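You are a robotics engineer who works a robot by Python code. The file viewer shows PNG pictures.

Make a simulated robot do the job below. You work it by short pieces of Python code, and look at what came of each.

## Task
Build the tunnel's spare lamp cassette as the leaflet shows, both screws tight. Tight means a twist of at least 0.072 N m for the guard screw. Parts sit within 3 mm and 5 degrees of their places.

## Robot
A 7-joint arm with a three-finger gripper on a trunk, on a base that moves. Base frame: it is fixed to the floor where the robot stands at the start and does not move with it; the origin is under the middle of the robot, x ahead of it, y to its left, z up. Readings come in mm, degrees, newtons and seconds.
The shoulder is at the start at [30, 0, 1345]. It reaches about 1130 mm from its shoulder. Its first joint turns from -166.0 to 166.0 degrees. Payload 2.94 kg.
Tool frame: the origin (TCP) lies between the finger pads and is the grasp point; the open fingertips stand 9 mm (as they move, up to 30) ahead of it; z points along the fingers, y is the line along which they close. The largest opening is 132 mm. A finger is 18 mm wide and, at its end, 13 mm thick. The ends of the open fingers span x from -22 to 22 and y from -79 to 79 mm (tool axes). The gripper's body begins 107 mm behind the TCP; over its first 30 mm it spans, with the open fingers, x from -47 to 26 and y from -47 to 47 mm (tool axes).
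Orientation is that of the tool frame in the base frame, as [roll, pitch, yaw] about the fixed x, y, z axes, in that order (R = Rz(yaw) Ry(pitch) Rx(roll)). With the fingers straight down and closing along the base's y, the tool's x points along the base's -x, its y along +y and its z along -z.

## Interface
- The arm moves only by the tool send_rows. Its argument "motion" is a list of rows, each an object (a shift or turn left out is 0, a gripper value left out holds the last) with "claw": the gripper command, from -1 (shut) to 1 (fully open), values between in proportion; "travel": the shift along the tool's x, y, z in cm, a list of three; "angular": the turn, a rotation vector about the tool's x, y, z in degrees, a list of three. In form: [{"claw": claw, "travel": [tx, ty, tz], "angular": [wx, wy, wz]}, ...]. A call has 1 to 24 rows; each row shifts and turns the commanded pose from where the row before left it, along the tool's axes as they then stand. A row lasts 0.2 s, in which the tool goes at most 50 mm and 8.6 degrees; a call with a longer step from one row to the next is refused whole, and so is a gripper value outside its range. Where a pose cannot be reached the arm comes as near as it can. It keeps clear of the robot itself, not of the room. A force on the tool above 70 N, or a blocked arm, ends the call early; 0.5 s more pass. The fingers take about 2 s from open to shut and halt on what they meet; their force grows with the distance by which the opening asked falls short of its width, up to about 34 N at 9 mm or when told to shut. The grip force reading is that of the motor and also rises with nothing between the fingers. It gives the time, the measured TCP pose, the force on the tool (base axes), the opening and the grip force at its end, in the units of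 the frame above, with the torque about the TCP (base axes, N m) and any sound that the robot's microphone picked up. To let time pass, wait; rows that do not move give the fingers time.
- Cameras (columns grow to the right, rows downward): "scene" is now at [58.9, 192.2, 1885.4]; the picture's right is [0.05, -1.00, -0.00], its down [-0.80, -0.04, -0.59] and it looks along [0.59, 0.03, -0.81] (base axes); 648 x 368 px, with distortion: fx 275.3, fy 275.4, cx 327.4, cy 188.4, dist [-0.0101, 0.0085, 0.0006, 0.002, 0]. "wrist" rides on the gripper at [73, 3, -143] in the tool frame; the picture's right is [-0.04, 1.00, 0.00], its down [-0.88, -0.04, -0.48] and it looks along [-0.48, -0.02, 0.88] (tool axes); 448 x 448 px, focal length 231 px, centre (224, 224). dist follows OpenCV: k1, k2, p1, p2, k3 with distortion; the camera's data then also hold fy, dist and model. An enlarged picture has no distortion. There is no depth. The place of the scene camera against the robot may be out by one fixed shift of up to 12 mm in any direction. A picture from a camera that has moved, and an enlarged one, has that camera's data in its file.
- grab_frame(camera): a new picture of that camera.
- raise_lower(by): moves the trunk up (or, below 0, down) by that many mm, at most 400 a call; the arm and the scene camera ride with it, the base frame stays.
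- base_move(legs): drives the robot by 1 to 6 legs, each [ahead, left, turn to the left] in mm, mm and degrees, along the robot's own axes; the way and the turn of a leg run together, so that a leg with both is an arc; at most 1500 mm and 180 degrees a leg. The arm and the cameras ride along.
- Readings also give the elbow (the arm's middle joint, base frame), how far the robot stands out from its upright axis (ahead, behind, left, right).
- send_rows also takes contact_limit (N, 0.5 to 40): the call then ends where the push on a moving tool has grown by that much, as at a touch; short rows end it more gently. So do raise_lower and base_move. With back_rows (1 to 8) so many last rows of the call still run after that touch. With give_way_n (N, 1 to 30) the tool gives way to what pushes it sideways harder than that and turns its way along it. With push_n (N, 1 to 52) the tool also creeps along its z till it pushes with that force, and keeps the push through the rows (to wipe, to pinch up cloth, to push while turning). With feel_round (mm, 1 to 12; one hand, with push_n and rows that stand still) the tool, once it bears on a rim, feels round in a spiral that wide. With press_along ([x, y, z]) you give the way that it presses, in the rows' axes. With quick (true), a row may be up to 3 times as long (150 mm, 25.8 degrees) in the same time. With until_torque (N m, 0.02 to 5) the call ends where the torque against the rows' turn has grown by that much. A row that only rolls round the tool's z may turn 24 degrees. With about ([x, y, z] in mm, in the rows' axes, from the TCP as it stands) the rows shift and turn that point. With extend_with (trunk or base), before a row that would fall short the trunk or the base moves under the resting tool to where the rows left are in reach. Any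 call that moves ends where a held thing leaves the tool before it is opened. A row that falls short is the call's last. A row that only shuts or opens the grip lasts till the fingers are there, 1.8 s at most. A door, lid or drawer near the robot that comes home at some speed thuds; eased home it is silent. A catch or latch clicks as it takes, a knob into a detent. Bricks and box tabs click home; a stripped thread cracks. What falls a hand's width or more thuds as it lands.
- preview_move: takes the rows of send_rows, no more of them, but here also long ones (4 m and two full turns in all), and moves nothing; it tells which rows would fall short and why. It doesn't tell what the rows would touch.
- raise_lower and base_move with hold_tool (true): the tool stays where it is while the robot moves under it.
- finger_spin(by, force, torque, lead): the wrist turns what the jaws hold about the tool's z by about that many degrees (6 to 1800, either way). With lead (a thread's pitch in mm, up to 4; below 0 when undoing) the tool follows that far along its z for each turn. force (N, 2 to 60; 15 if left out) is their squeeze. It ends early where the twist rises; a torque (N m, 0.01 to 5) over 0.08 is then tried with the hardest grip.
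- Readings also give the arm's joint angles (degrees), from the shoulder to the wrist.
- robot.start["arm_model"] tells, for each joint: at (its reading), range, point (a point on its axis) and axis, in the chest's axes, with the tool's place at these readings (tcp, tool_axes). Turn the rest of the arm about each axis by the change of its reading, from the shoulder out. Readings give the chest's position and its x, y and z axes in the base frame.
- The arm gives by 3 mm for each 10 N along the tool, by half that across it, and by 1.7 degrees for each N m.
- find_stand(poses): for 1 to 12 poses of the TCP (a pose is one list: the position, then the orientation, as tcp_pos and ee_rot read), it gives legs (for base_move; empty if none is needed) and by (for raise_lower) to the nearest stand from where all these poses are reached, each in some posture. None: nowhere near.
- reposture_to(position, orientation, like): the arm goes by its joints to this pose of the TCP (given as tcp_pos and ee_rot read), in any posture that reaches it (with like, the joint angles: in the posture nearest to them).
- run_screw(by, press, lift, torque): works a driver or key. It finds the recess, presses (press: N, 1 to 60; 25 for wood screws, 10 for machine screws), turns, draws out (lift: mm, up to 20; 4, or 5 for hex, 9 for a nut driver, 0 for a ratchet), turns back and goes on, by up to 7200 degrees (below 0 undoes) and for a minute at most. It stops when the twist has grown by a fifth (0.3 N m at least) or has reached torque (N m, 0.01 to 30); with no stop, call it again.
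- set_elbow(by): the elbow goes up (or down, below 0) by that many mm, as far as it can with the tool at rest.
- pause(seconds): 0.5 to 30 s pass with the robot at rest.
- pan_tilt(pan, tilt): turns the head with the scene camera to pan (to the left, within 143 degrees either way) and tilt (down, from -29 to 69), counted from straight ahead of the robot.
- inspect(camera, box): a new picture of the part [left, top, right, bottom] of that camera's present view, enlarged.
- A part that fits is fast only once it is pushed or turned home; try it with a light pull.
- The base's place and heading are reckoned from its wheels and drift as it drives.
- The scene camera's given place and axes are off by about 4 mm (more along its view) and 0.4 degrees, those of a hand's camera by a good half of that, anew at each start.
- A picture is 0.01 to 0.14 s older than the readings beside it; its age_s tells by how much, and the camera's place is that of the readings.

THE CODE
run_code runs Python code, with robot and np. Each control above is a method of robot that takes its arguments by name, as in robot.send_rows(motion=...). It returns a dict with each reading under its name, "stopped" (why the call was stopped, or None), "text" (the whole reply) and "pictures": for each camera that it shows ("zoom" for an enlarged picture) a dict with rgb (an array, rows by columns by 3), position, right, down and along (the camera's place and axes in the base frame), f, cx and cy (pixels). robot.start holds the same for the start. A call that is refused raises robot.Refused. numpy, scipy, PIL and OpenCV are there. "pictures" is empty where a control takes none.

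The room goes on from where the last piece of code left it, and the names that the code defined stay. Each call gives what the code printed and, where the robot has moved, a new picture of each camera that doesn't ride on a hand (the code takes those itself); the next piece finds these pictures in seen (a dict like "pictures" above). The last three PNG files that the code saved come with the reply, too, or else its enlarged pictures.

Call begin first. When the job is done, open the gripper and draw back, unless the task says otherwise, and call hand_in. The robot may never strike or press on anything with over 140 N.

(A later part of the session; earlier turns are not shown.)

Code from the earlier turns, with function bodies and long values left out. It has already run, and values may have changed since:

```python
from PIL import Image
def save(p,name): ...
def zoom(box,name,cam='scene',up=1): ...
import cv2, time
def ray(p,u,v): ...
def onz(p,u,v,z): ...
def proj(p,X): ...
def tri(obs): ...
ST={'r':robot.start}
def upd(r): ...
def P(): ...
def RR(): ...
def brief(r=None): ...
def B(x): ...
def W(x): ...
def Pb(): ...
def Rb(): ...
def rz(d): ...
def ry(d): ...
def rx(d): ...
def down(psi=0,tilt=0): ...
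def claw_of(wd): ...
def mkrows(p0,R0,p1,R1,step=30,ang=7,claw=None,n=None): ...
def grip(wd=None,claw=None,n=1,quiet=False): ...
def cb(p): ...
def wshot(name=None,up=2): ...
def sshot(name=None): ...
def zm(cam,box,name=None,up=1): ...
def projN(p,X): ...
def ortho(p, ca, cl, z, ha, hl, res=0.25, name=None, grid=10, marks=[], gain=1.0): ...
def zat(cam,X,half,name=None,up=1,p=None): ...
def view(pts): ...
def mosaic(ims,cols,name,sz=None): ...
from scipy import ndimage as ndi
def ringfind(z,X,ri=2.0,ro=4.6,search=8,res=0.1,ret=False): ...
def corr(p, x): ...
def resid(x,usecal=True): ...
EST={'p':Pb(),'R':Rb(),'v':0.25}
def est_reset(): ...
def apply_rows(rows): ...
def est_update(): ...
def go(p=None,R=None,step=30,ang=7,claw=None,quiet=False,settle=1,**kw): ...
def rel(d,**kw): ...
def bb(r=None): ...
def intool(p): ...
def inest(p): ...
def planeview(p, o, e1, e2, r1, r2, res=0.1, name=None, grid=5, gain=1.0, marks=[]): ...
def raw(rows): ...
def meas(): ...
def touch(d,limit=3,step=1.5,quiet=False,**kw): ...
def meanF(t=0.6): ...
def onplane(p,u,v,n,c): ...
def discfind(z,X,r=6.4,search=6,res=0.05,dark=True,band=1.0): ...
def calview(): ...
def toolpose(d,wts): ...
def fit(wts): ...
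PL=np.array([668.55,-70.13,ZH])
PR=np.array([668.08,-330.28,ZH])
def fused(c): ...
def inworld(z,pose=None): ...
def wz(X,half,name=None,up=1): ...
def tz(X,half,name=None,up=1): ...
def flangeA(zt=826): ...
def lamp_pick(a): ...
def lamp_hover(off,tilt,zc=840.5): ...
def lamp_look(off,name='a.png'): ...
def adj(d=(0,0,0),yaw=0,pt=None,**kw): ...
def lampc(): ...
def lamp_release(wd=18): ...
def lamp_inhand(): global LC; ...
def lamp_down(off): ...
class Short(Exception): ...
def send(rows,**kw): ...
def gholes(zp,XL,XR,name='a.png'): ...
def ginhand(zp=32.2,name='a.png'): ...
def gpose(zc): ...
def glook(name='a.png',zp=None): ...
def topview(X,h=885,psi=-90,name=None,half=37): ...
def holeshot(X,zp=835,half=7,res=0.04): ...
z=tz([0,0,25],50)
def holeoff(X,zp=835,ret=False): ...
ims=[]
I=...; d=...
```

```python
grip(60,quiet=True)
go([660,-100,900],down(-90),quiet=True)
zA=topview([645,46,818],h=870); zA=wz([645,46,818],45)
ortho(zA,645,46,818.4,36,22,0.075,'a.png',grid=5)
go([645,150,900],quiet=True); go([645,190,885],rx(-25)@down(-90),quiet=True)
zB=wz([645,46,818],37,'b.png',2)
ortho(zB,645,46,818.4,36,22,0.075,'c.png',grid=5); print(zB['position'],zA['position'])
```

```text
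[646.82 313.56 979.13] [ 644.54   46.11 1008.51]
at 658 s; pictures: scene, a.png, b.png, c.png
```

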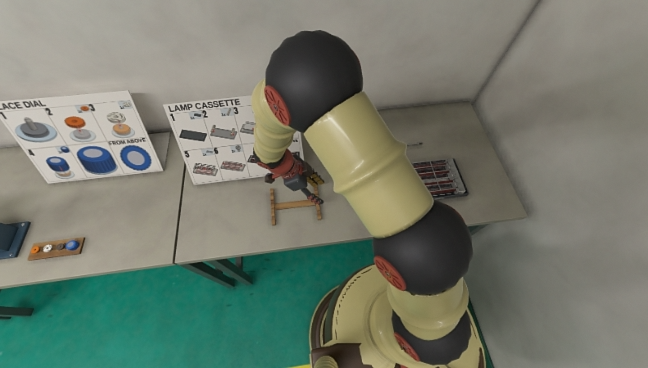

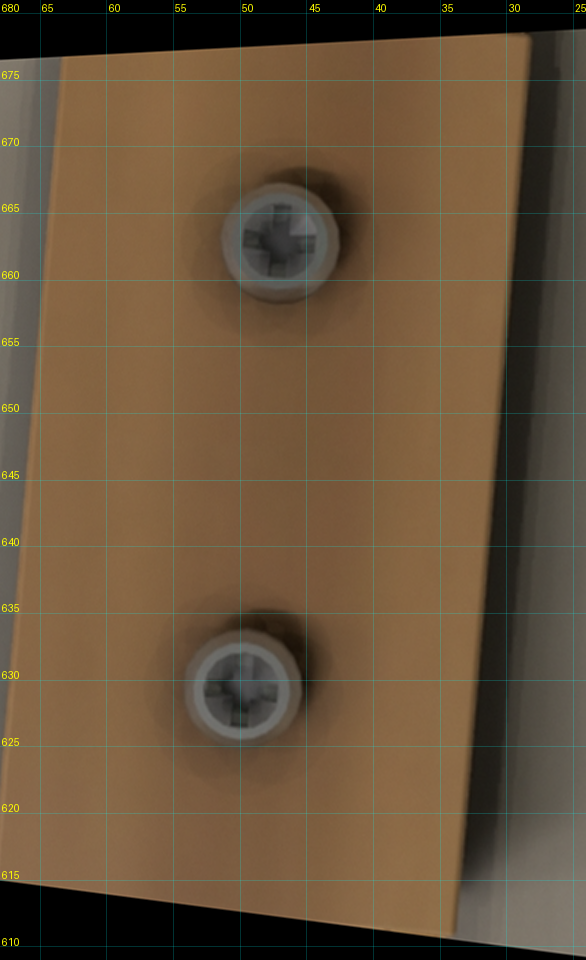

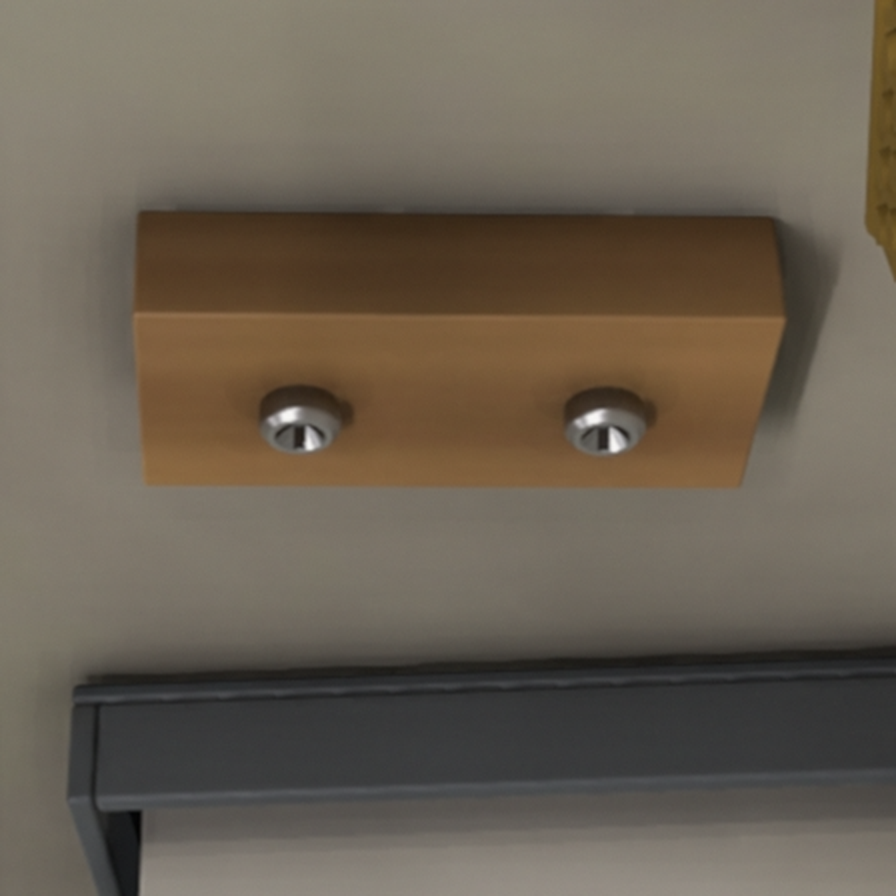

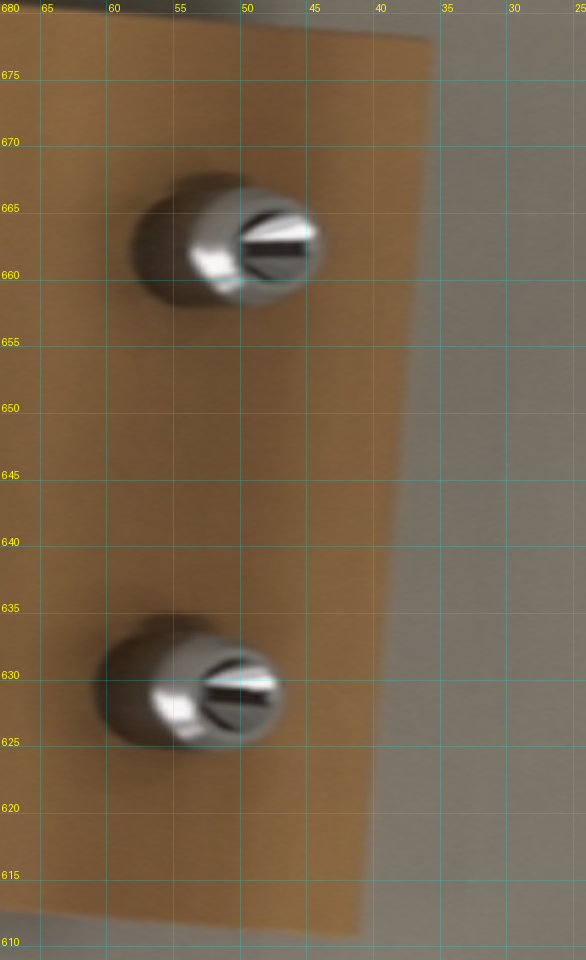

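```python
FL=np.diag([1.,-1,-1])
def flip(z):
    q=dict(z)
    for k in ('position','right','down','along'): q[k]=FL@z[k]
    return q
def tview(zp,name='a.png',xr=(-25,12),yr=(-14,14),res=0.04,marks=[],gain=1.2,c=6):
    z=tz([c,0,zp],37)
    return planeview(z,[0,0,zp],[0,1,0],[-1,0,0],yr,xr,res,name,grid=2,gain=gain,marks=marks)
go([645,100,900],down(-90),quiet=True); grip(14,quiet=True)
S1=np.array([629.3,49.8,818.3]); SX=6.3
go([S1[0]+SX,S1[1],880],down(0),quiet=True)
go([S1[0]+SX,S1[1],850],step=8)
zp=inworld(wshot())['tp'][2]-818.3; print(zp)
tview(zp,marks=[(0,-SX)])
```

```text
t 665.5 pb [637.3  50.8 848.7] zax [-0.003, -0.004, -1.0] psi 0.2 F [ 0.2 -0.9  0.2] T [ 0.05  0.02 -0.03] w 14.0 gf 0.1 stop None []
   est [636.37  50.24 849.4 ]
30.165435126688408
at 666 s; pictures: scene, a.png
```

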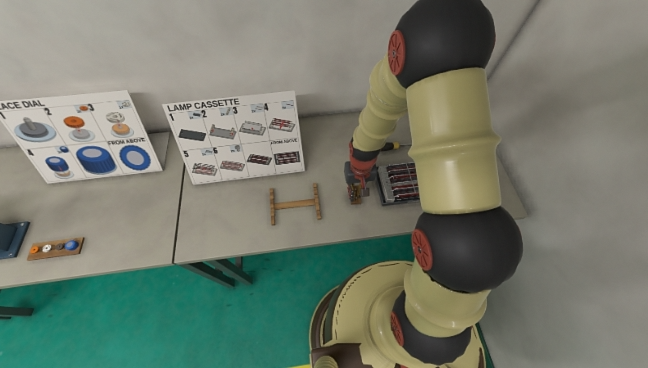

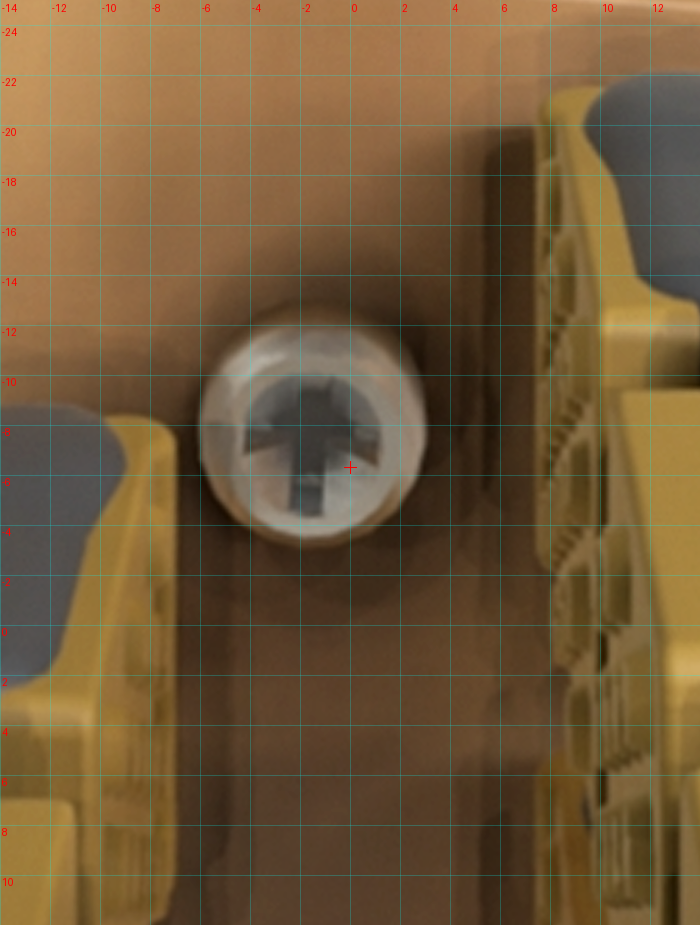

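```python
def trel(d,**kw): return rel(EST['R']@np.array(d,float),**kw)
trel([1.2,-1.75,0],step=1,settle=2,quiet=True)
r=touch([0,0,-9],limit=2.5,step=0.7); print(meanF())
tview(24.6,marks=[(0.25,-6)])
```

```text
t 669.6 pb [634.   49.3 842.4] zax [-0.003, -0.004, -1.0] psi 0.2 F [ 0.3  0.4 -0.2] T [ 0.   -0.03  0.03] w 14.0 gf 0.0 stop stopped in row 12: the force on the tool changed by as much as was asked; the commanded pose now lies on the row's line, as far along as the tool got ["stopped in row 12: the force on the tool changed by as much as was asked; the commanded pose now lies on the row's line, as far along as the tool got"]
[-0.45  0.04  0.29]
at 670 s; pictures: scene, a.png
```

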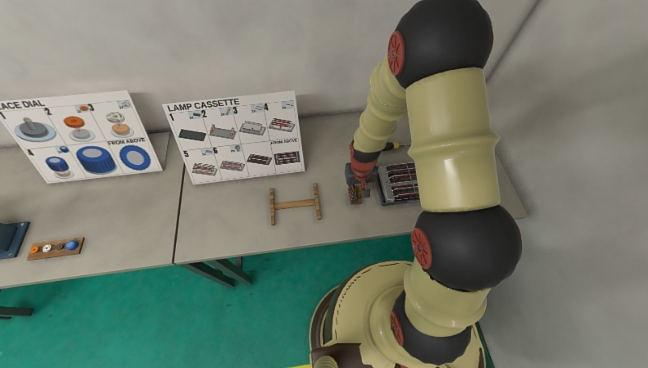

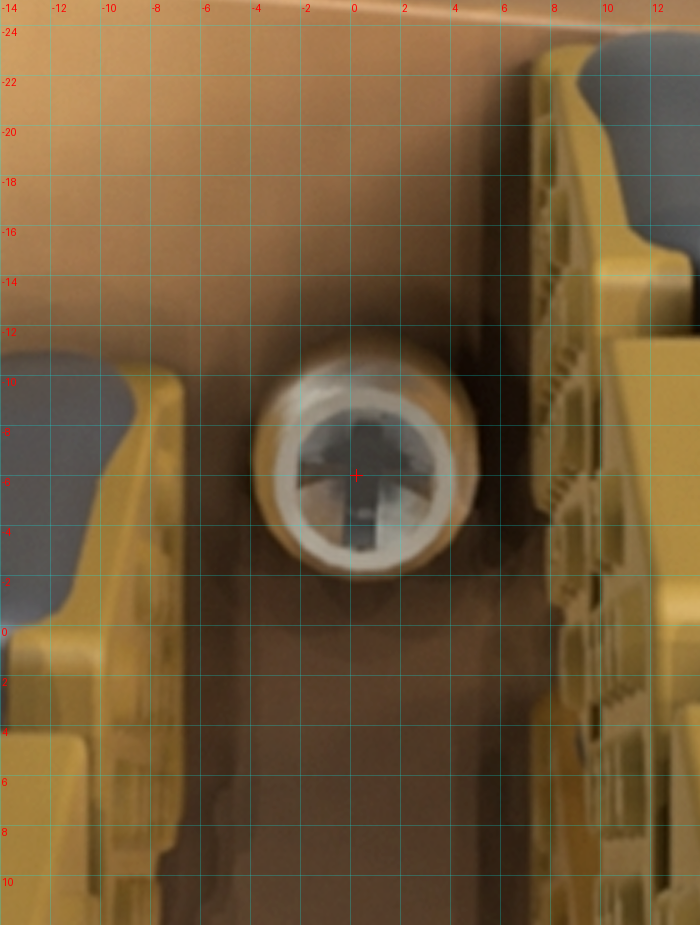

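```python
rel([0,0,-0.6],settle=2)
grip(4.5,n=3)
I1=tview(24.4,marks=[(0.25,-6)])
rel([0,0,4],step=0.8,settle=2); print(meanF())
I2=tview(24.4,marks=[(0.25,-6)])
mosaic([I1,I2],2,'a.png')
```

```text
t 670.8 pb [634.9  48.1 842. ] zax [-0.002, -0.003, -1.0] psi 0.2 F [ 1.1 -0.8  1.1] T [ 0.04 -0.03  0.  ] w 14.0 gf 0.1 stop None ['mean force: [0.19, -0.27, 1.34]']
   est [634.43  48.77 841.89]
t 672.4 pb [634.7  48.1 841.7] zax [-0.002, -0.003, -1.0] psi 0.2 F [ 0.4 -0.2  0.3] T [-0.   -0.01 -0.02] w 8.7 gf 12.8 stop None ['mean force: [0.04, -0.01, 1.01]']
t 673.9 pb [633.8  47.9 846. ] zax [-0.002, -0.003, -1.0] psi 0.2 F [-0.3 -0.3  0.1] T [-0.01 -0.01  0.02] w 8.7 gf 13.0 stop None ['mean force: [0.08, 0.05, -0.05]']
   est [634.23  48.49 845.93]
[ 0.03 -0.03 -0.15]
at 675 s; pictures: scene, a.png
```

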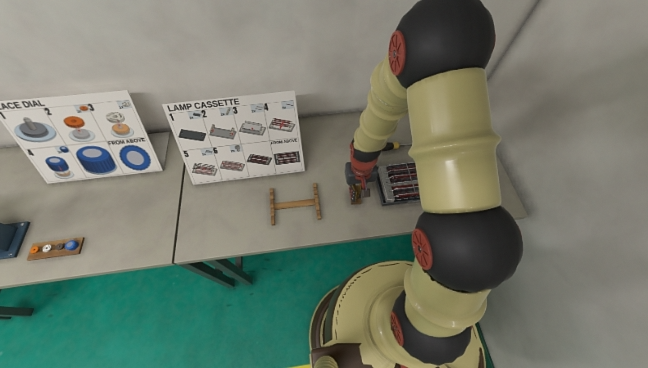

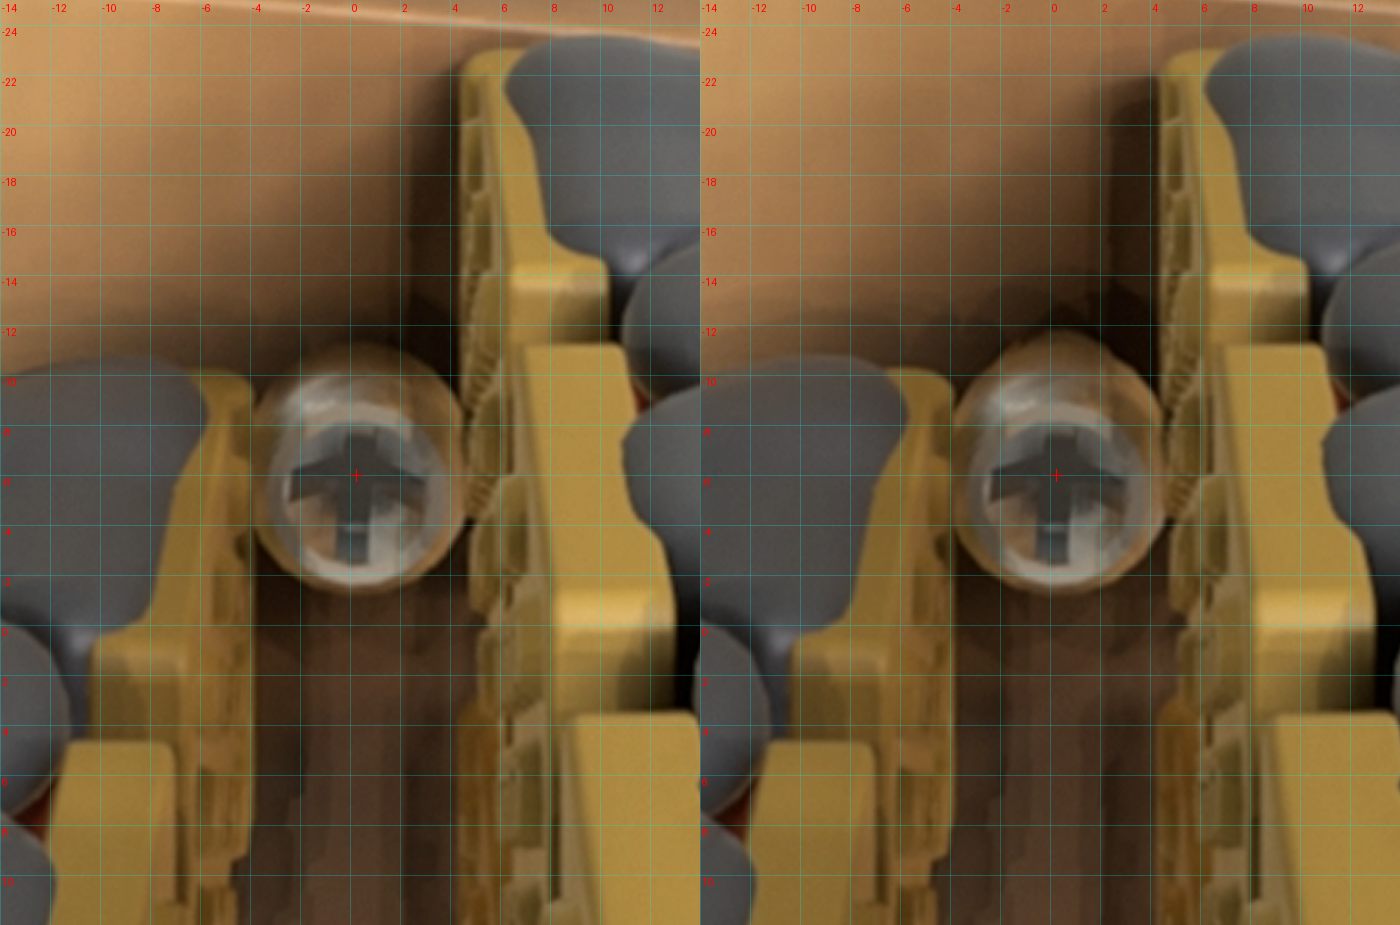

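```python
rel([0,0,10],step=1.2,settle=1); rel([0,0,15],step=4)
I2=tview(24.4,marks=[(0.25,-6)])
I3=tview(36,'b.png',marks=[(0.25,-5.25)])
s=sshot(); zat('scene',Pb()+[0,0,-28],20,'c.png',1.5,p=s)
mosaic([I2,I3],2,'a.png')
```

```text
t 676.6 pb [633.8  49.3 856. ] zax [-0.002, -0.003, -1.0] psi 0.2 F [0.4 0.8 0.3] T [0.02 0.   0.  ] w 8.7 gf 13.2 stop None []
   est [634.11  48.71 855.95]
t 677.8 pb [634.4  48.7 870.4] zax [-0.002, -0.003, -1.0] psi 0.2 F [ 0.4  0.5 -0.4] T [-0.03 -0.03 -0.01] w 8.7 gf 12.1 stop None []
   est [634.2  48.7 870.8]
at 678 s; pictures: scene, b.png, c.png, a.png
```

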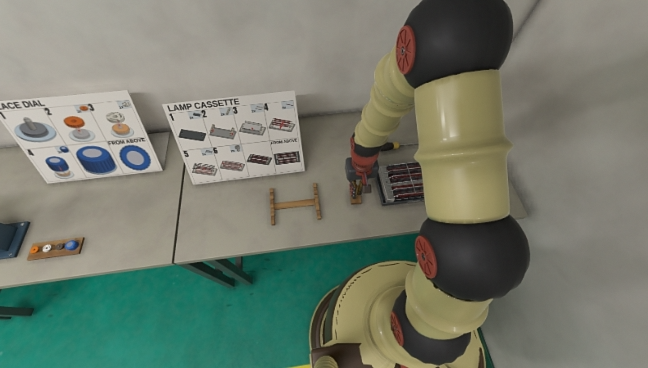

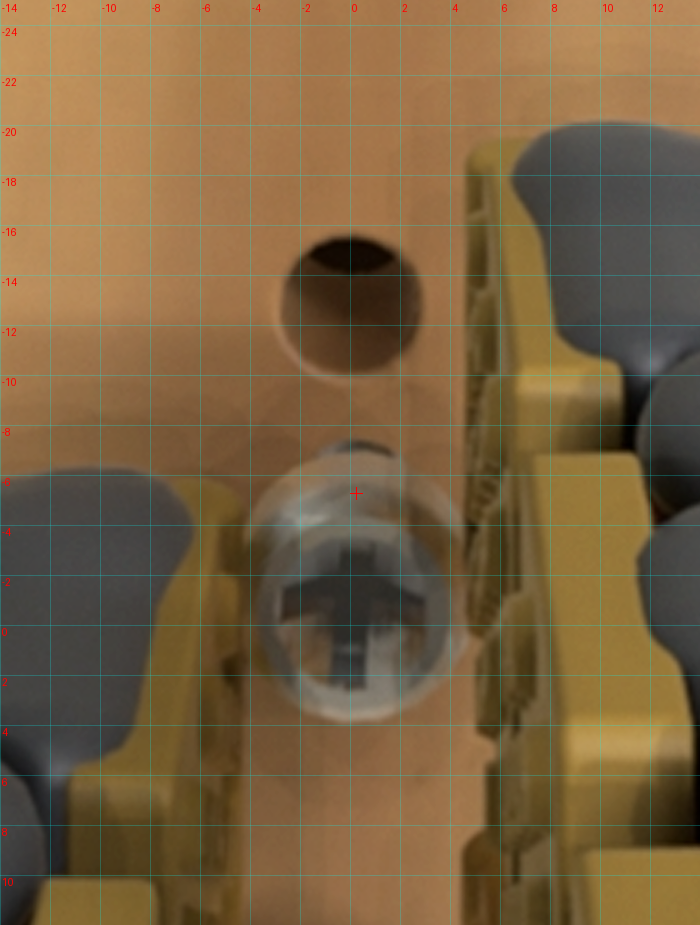

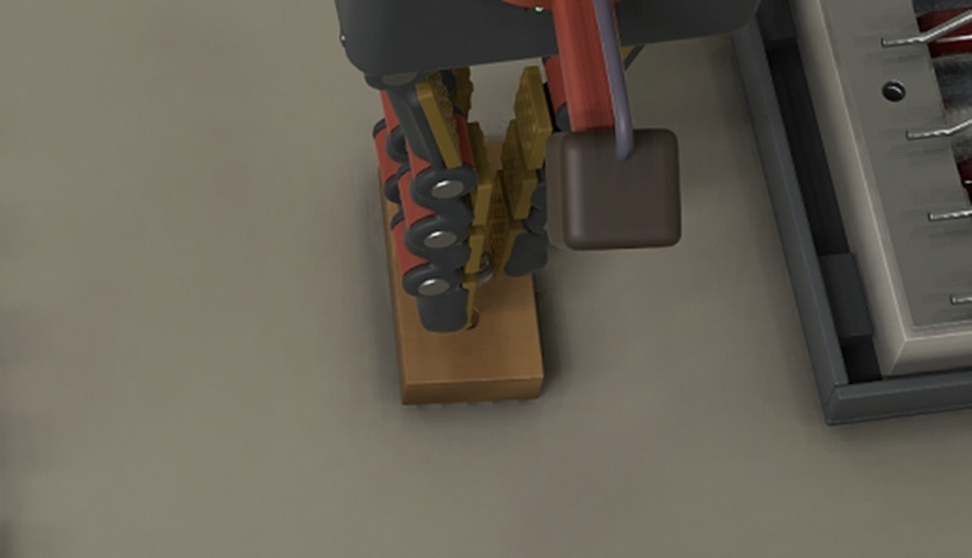

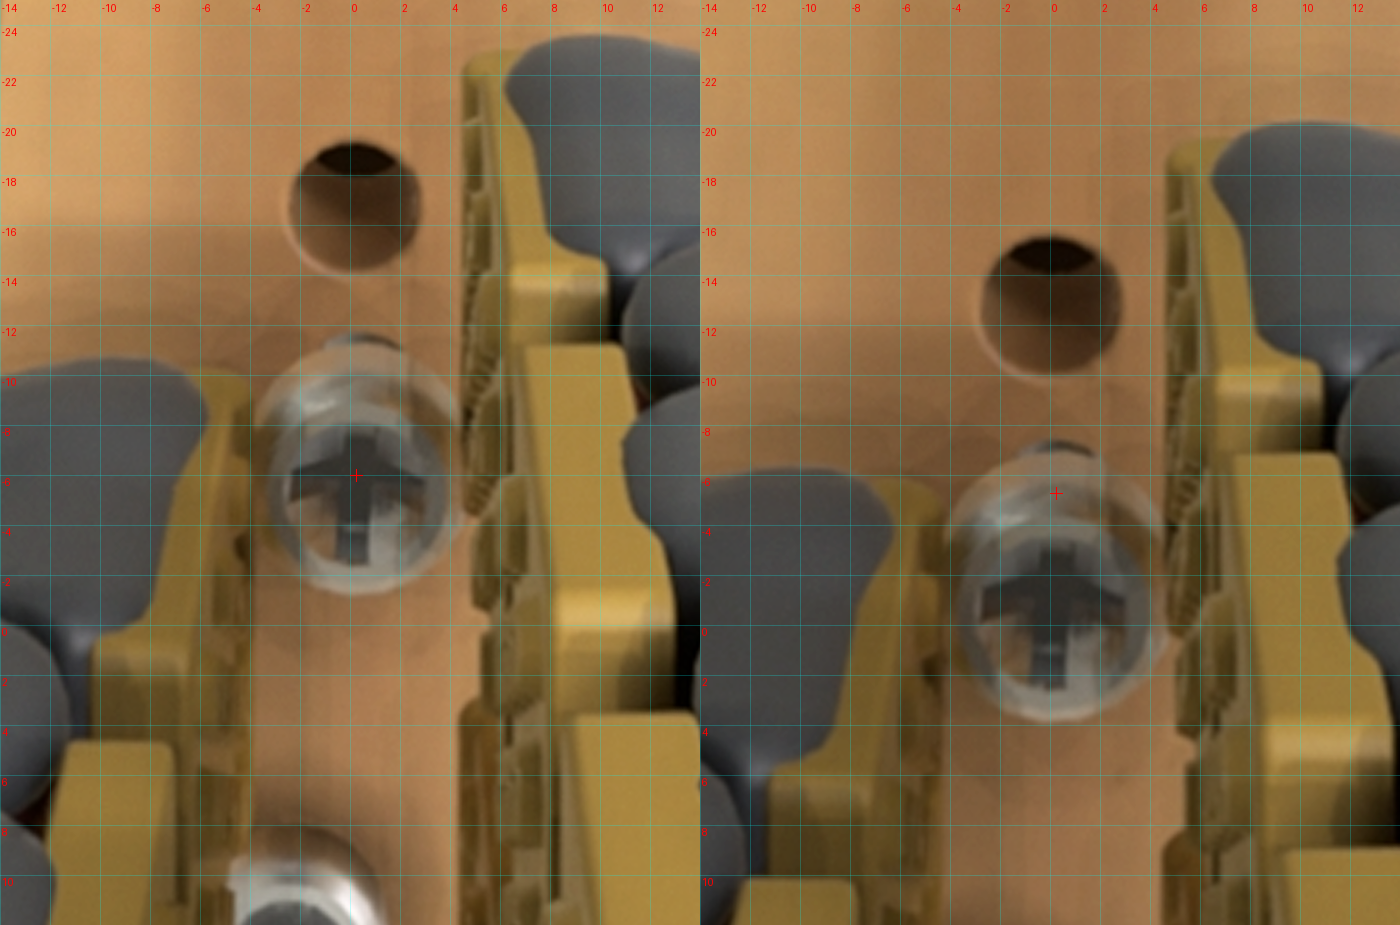

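```python
SC=np.array([5.25,0.25,36.]); ZP=834.9
def screw_pose(X,psi,h): 
    R=down(psi); return np.array([X[0],X[1],ZP+h])-R@SC,R
go([640,49,895],quiet=True,step=10)
p,R=screw_pose(PL,-13,24); go(p,R,step=15,quiet=True)
p,R=screw_pose(PL,-13,9); go(p,R,step=4,settle=2)
def hole_in_tool(name='a.png'):
    z=wshot(); tp,tR=fused(z); zp=(tR.T@(np.array([0,0,ZP-tp[2]])))[2]
    I=tview(zp,name,xr=(-16,8),yr=(-9,9),res=0.03,marks=[(SC[1],-SC[0])]); print('plane',zp); return I
hole_in_tool()
```

```text
t 682.5 pb [674.  -71.4 878.6] zax [-0.003, 0.004, -1.0] psi -13.2 F [0.3 1.1 0.2] T [0.02 0.01 0.03] w 8.7 gf 12.9 stop None ['mean force: [0.04, -0.17, -0.18]']
   est [673.75 -71.51 879.4 ]
plane 44.51738746646126
at 683 s; pictures: scene, a.png
```

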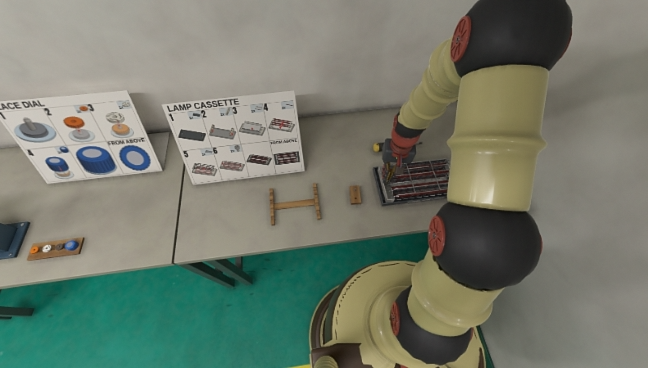

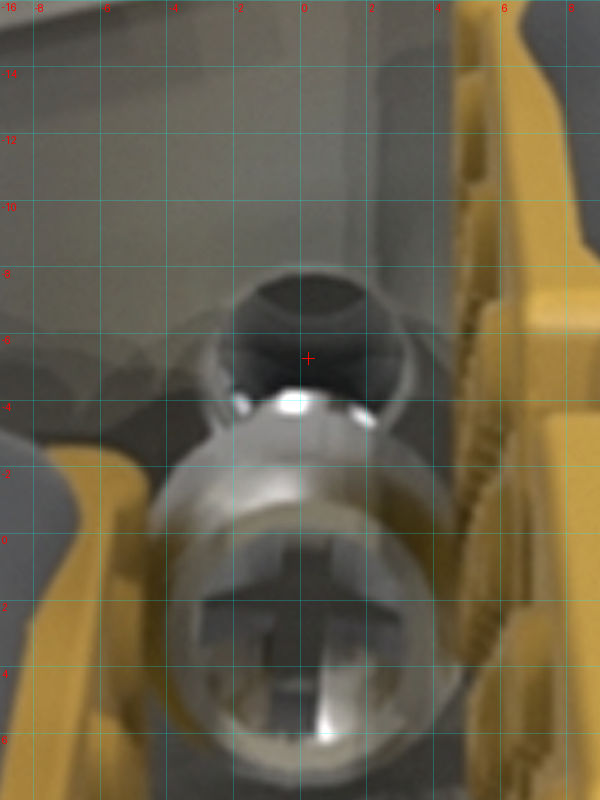

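```python
trel([-0.25,0,7],step=1.2,settle=2)
hole_in_tool()
```

```text
t 684.2 pb [672.9 -72.2 872.5] zax [-0.003, 0.004, -1.0] psi -13.2 F [-0.5 -1.2  0.5] T [0.02 0.   0.01] w 8.7 gf 12.6 stop None ['mean force: [0.28, -0.15, 0.2]']
   est [673.67 -71.73 872.43]
plane 37.05783067104322
at 684 s; pictures: scene, a.png
```

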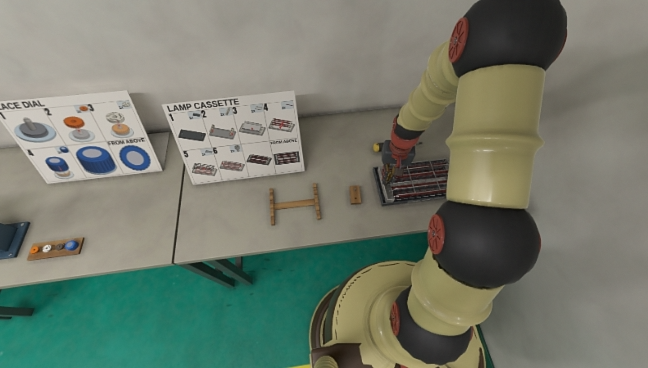

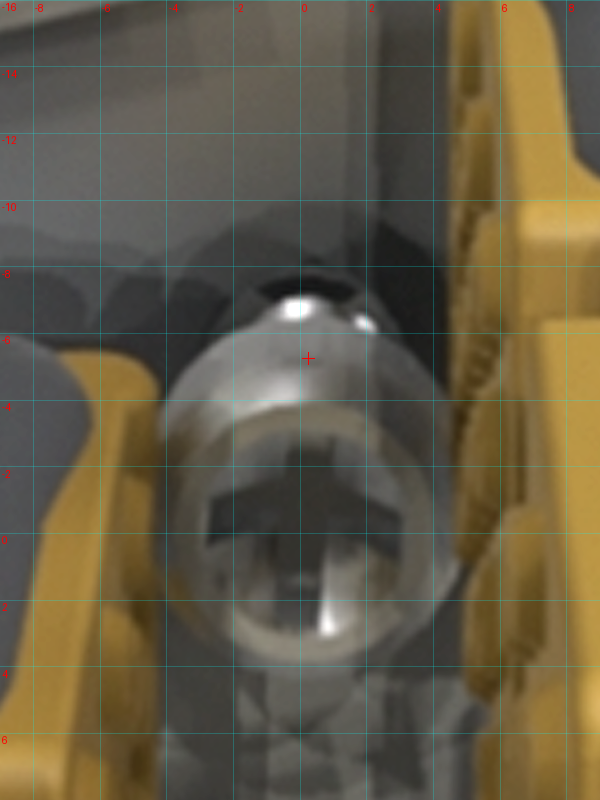

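```python
trel([-0.4,0,0.5],settle=2,quiet=True)
r=touch([0,0,-9],limit=2,step=0.5); print(meanF(1),'tip depth below plate top',ZP-(Pb()[2]-36))
I=tview(24.4,marks=[(0.25,-5.25)])
```

```text
t 686.6 pb [673.1 -70.9 868.2] zax [-0.004, 0.006, -1.0] psi -13.2 F [-1.3  1.3 -1.8] T [ 0.07  0.05 -0.02] w 8.7 gf 11.8 stop stopped in row 6: the force on the tool changed by as much as was asked; the commanded pose now lies on the row's line, as far along as the tool got ["stopped in row 6: the force on the tool changed by as much as was asked; the commanded pose now lies on the row's line, as far along as the tool got"]
[-1.49  0.91 -1.21] tip depth below plate top 2.699999999999932
at 688 s; pictures: scene, a.png
```

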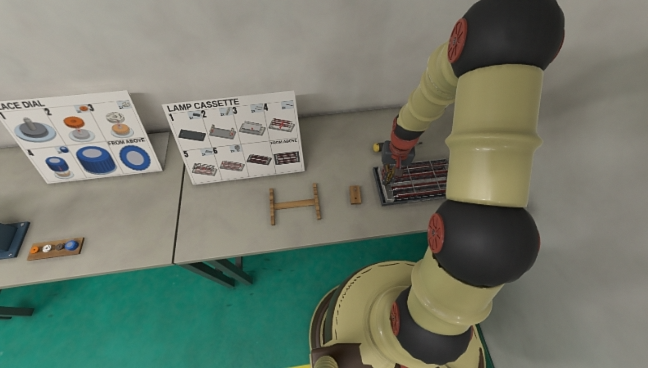

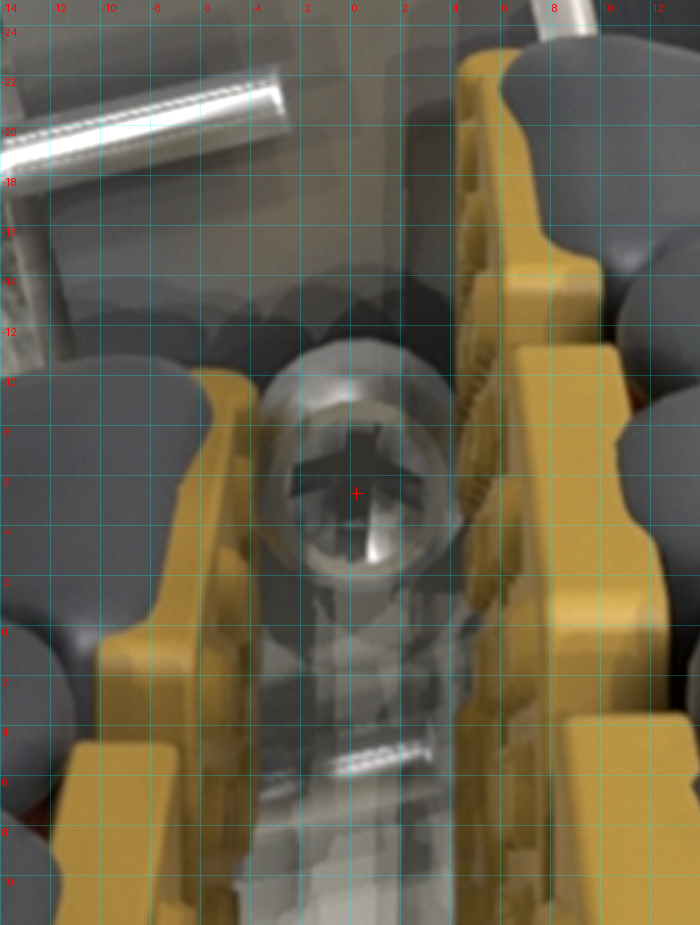

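```python
rel([-0.3,0.2,-0.4],settle=2); print(meanF(1))
grip(13.5,n=3)
I1=tview(24.4,marks=[(0.25,-5.25)])
touch([0,0,10],limit=2.5,step=1.5); rel([0,0,15],quiet=True,step=5)
grip(50,quiet=True)
z=topview(PL); ortho(z,PL[0],PL[1],843,14,14,0.04,'a.png',grid=2,gain=1.3); I2=Image.open('a.png').copy(); sL_top=z
go([668,30,900],rx(-20)@down(-90),quiet=True)
sL_side=wz(PL+[0,0,6],37,'b.png',2); print(sL_side['position'])
mosaic([I1,I2],2,'a.png')
```

```text
t 688.3 pb [673.1 -70.9 868.2] zax [-0.004, 0.006, -1.0] psi -13.2 F [-1.5  0.2  1.1] T [-0.01  0.06 -0.02] w 8.7 gf 11.4 stop None ['mean force: [-1.07, -0.45, 0.4]']
   est [672.92 -70.84 867.98]
[-0.77 -0.34  1.66]
t 690.7 pb [673.  -70.7 867.7] zax [-0.004, 0.005, -1.0] psi -13.2 F [-0.2  0.4 -0.2] T [-0.03 -0.03  0.  ] w 14.1 gf 0.1 stop None ['mean force: [0.05, 0.19, 0.62]']
t 692.6 pb [674.1 -72.6 879.7] zax [-0.004, 0.005, -1.0] psi -13.2 F [ 0.2 -0.1 -0.1] T [ 0.01 -0.01 -0.03] w 14.1 gf 0.1 stop None []
[ 669.12  145.36 1005.03]
at 701 s; pictures: scene, b.png, a.png
```

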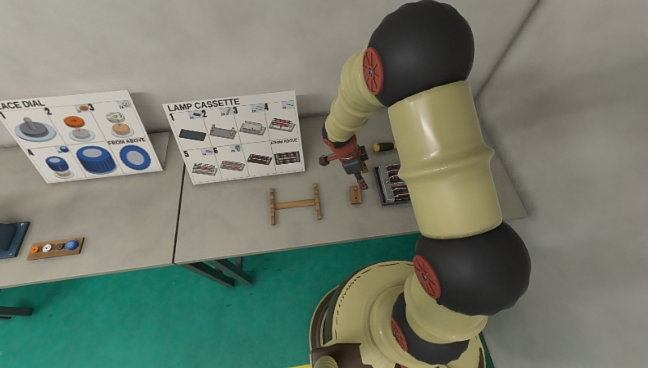

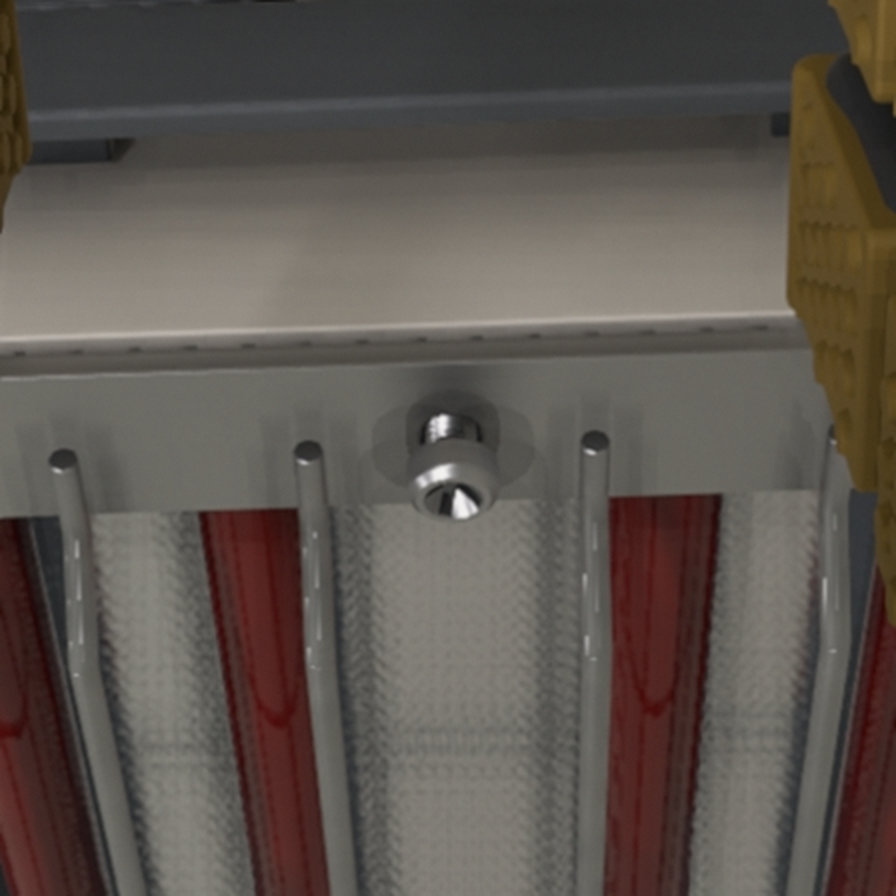

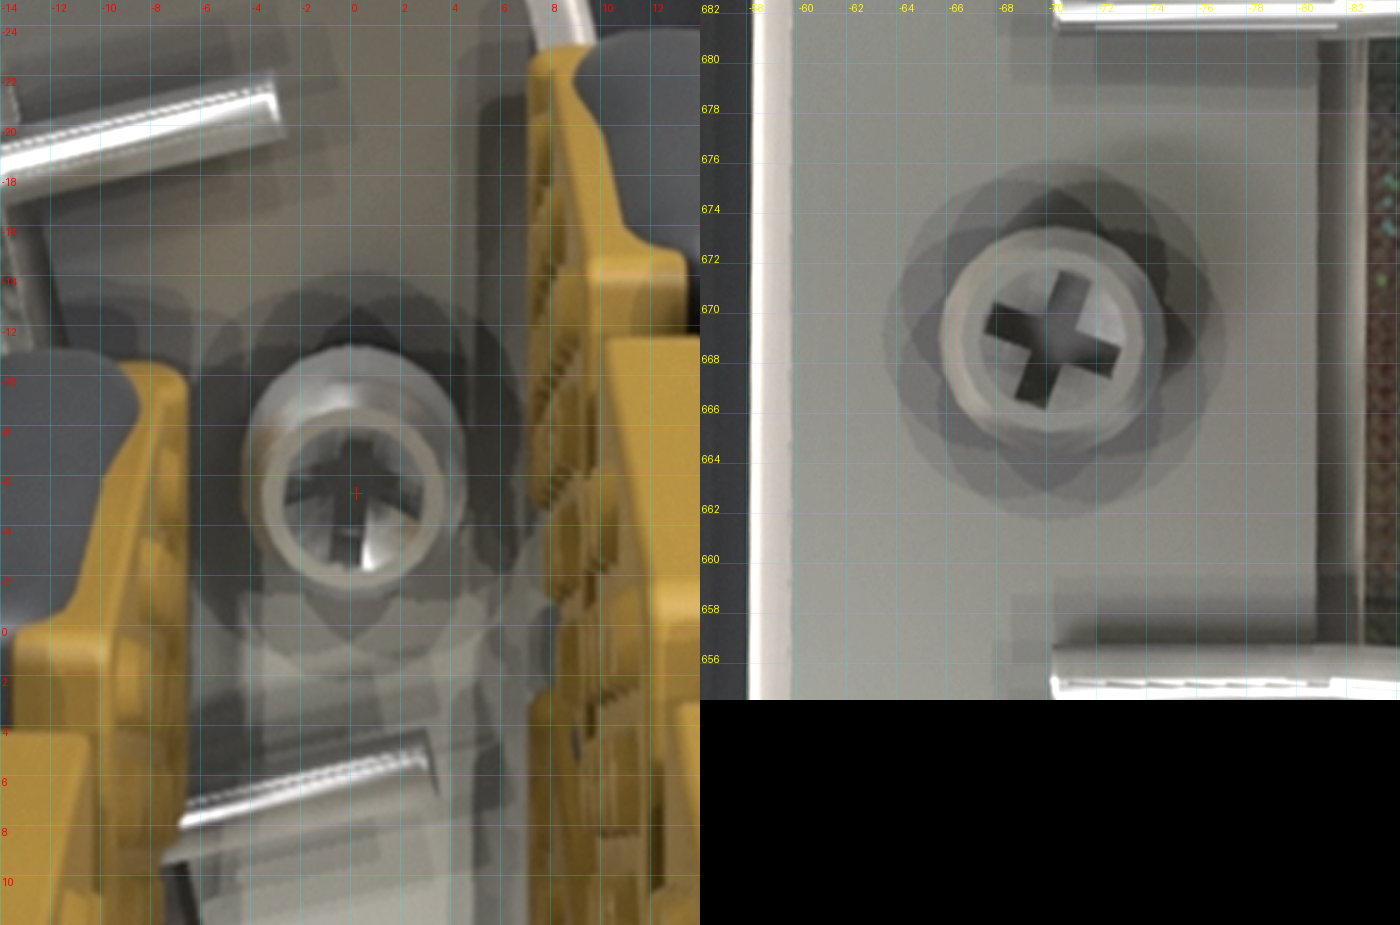

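```python
go([668,40,900],down(-45),quiet=True); grip(14,quiet=True)
S2=np.array([662.8,47.0,818.3])
go([S2[0]+6,S2[1],880],down(0),quiet=True)
go([S2[0]+6,S2[1],850],step=8,settle=2)
zp=inworld(wshot())['tp'][2]-818.3; print(zp)
tview(zp,marks=[(0.25,-6)])
```

```text
t 707.4 pb [669.   46.1 850.1] zax [-0.005, -0.005, -1.0] psi 0.0 F [-0.   0.6  0.1] T [-0.01 -0.01  0.  ] w 13.9 gf 0.0 stop None ['mean force: [0.25, 0.37, -0.47]']
   est [668.91  46.61 850.04]
31.739344002364987
at 707 s; pictures: scene, a.png
```

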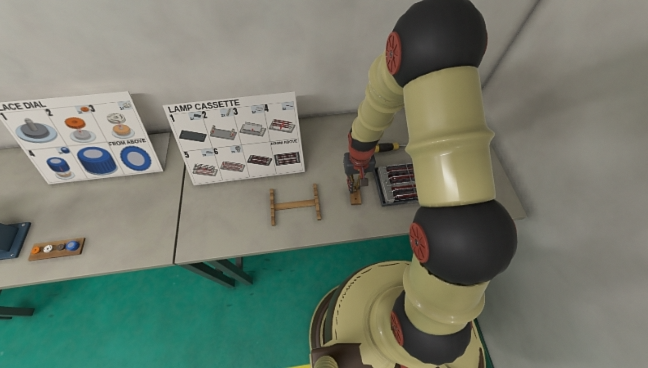

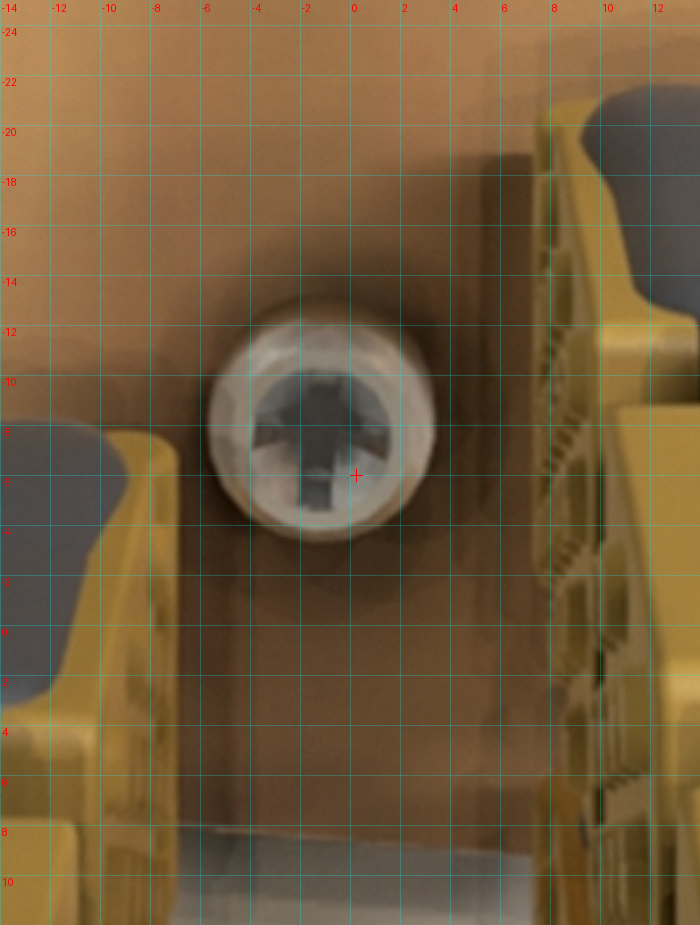

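```python
trel([1.2,-1.3,0],step=1,settle=2,quiet=True)
r=touch([0,0,-10],limit=2.5,step=0.7); print(meanF())
tview(24.6,marks=[(0.25,-6)])
```

```text
t 711.6 pb [669.3  45.4 841.7] zax [-0.005, -0.003, -1.0] psi 0.0 F [-0.  -0.4  1.3] T [ 0.04 -0.04  0.01] w 13.9 gf 0.1 stop stopped in row 14: the force on the tool changed by as much as was asked; the commanded pose now lies on the row's line, as far along as the tool got ["stopped in row 14: the force on the tool changed by as much as was asked; the commanded pose now lies on the row's line, as far along as the tool got"]
[0.43 0.31 1.82]
at 712 s; pictures: scene, a.png
```

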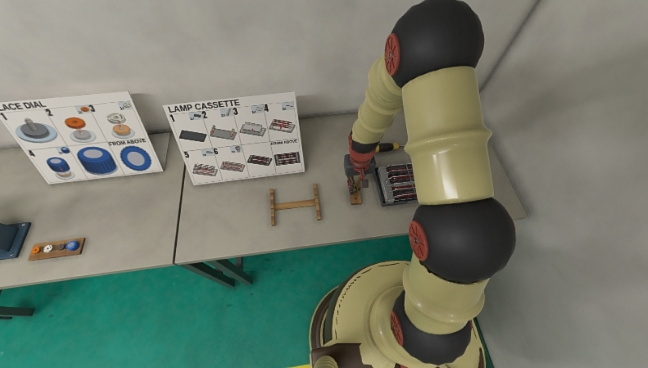

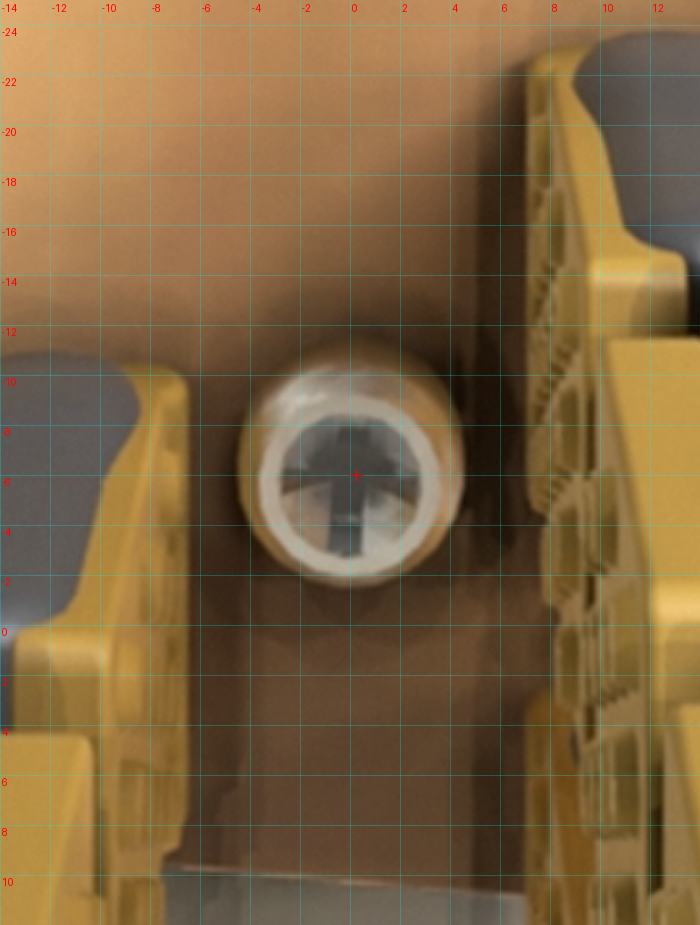

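```python
grip(4.5,n=3)
I1=tview(24.4,marks=[(0.25,-5.25)])
rel([0,0,4],step=0.8,settle=1,quiet=True); rel([0,0,8],step=1.2,settle=1,quiet=True); rel([0,0,15],step=4)
I2=tview(24.4,marks=[(0.25,-5.25)])
mosaic([I1,I2],2,'a.png')
```

```text
t 713.5 pb [669.   44.3 843.4] zax [-0.005, -0.005, -1.0] psi 0.0 F [-0.9  0.3 -0.2] T [ 0.03 -0.02  0.02] w 8.7 gf 14.2 stop None ['mean force: [0.21, 0.09, 0.28]']
t 717.7 pb [667.9  45.8 869.8] zax [-0.005, -0.005, -1.0] psi 0.0 F [ 0.6 -0.2  0. ] T [ 0.   -0.02  0.02] w 8.7 gf 14.9 stop None []
   est [668.11  45.9  869.36]
at 718 s; pictures: scene, a.png
```

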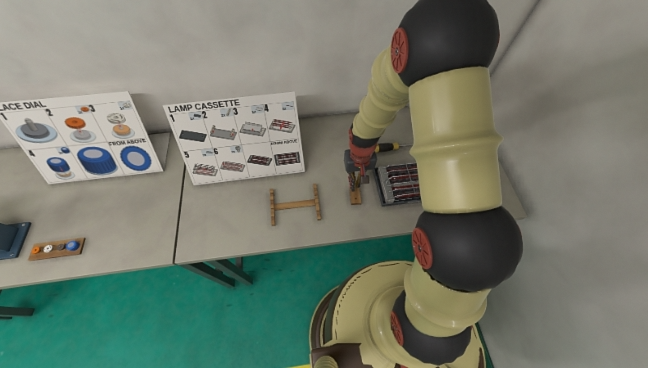

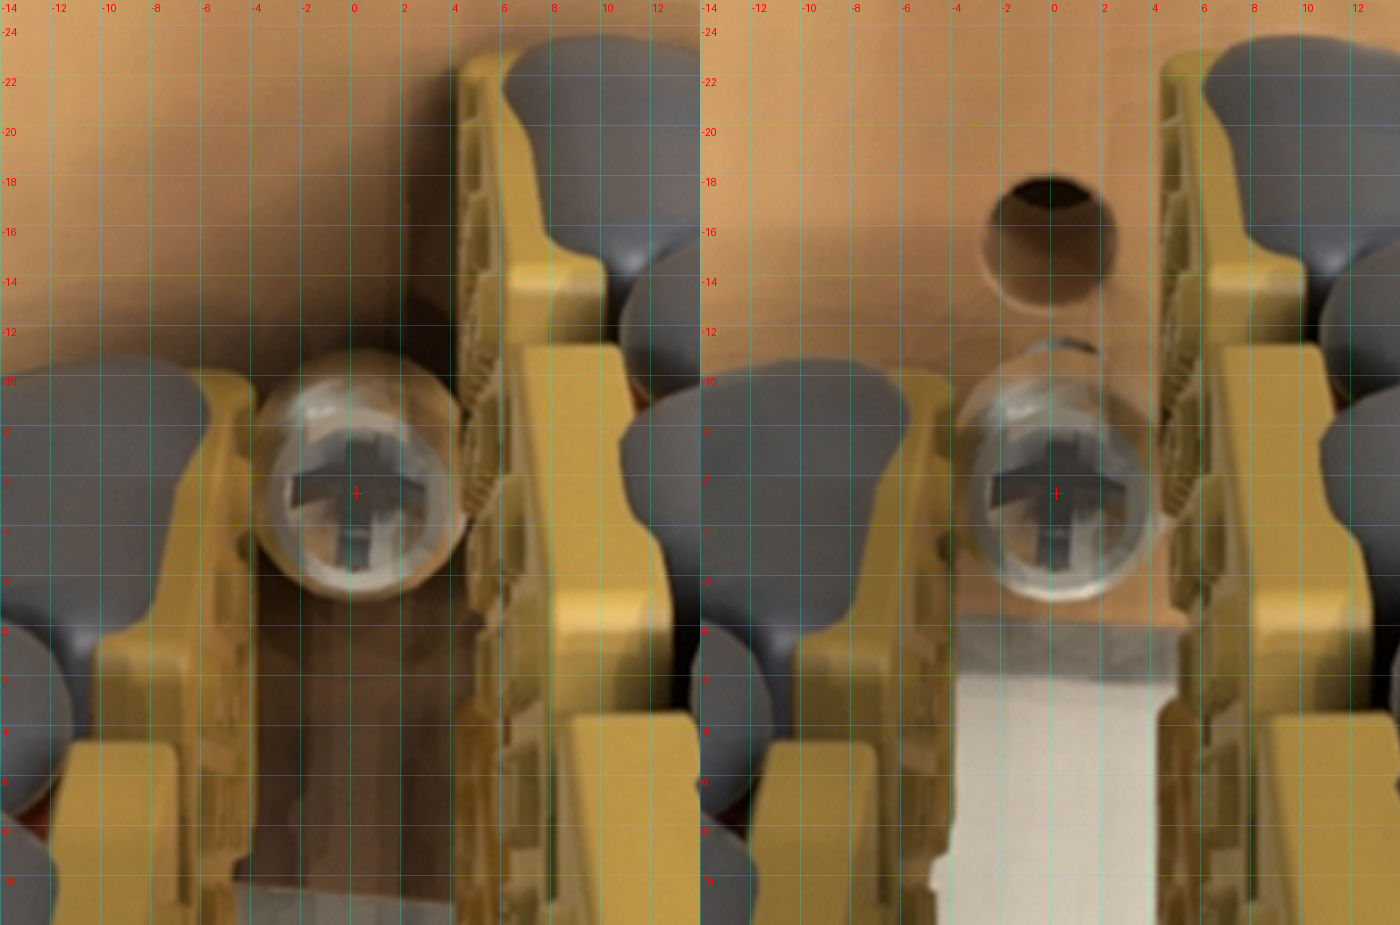

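```python
SC=np.array([5.05,0.3,36.])
go([785,20,895],down(-45),step=15,ang=5,quiet=True)
go([785,-200,895],down(-120),step=15,ang=5,quiet=True)
go([760,-345,895],down(-190),step=15,ang=5,quiet=True)
p,R=screw_pose(PR,-190,24); go(p,R,step=12,quiet=True)
p,R=screw_pose(PR,-190,9); go(p,R,step=4,settle=2)
hole_in_tool(); print(ST['r']['joint angles'])
```

```text
t 731.8 pb [ 663.1 -327.2  879.5] zax [-0.005, 0.001, -1.0] psi 169.7 F [-0.8  0.4  0.1] T [0.01 0.01 0.01] w 8.7 gf 15.4 stop None ['mean force: [-0.21, -0.07, 0.26]']
   est [ 663.12 -328.34  879.74]
plane 44.716139334730336
[38.3, 30.6, 23.1, 93.7, -0.2, 32.7, 152.3]
at 732 s; pictures: scene, a.png
```

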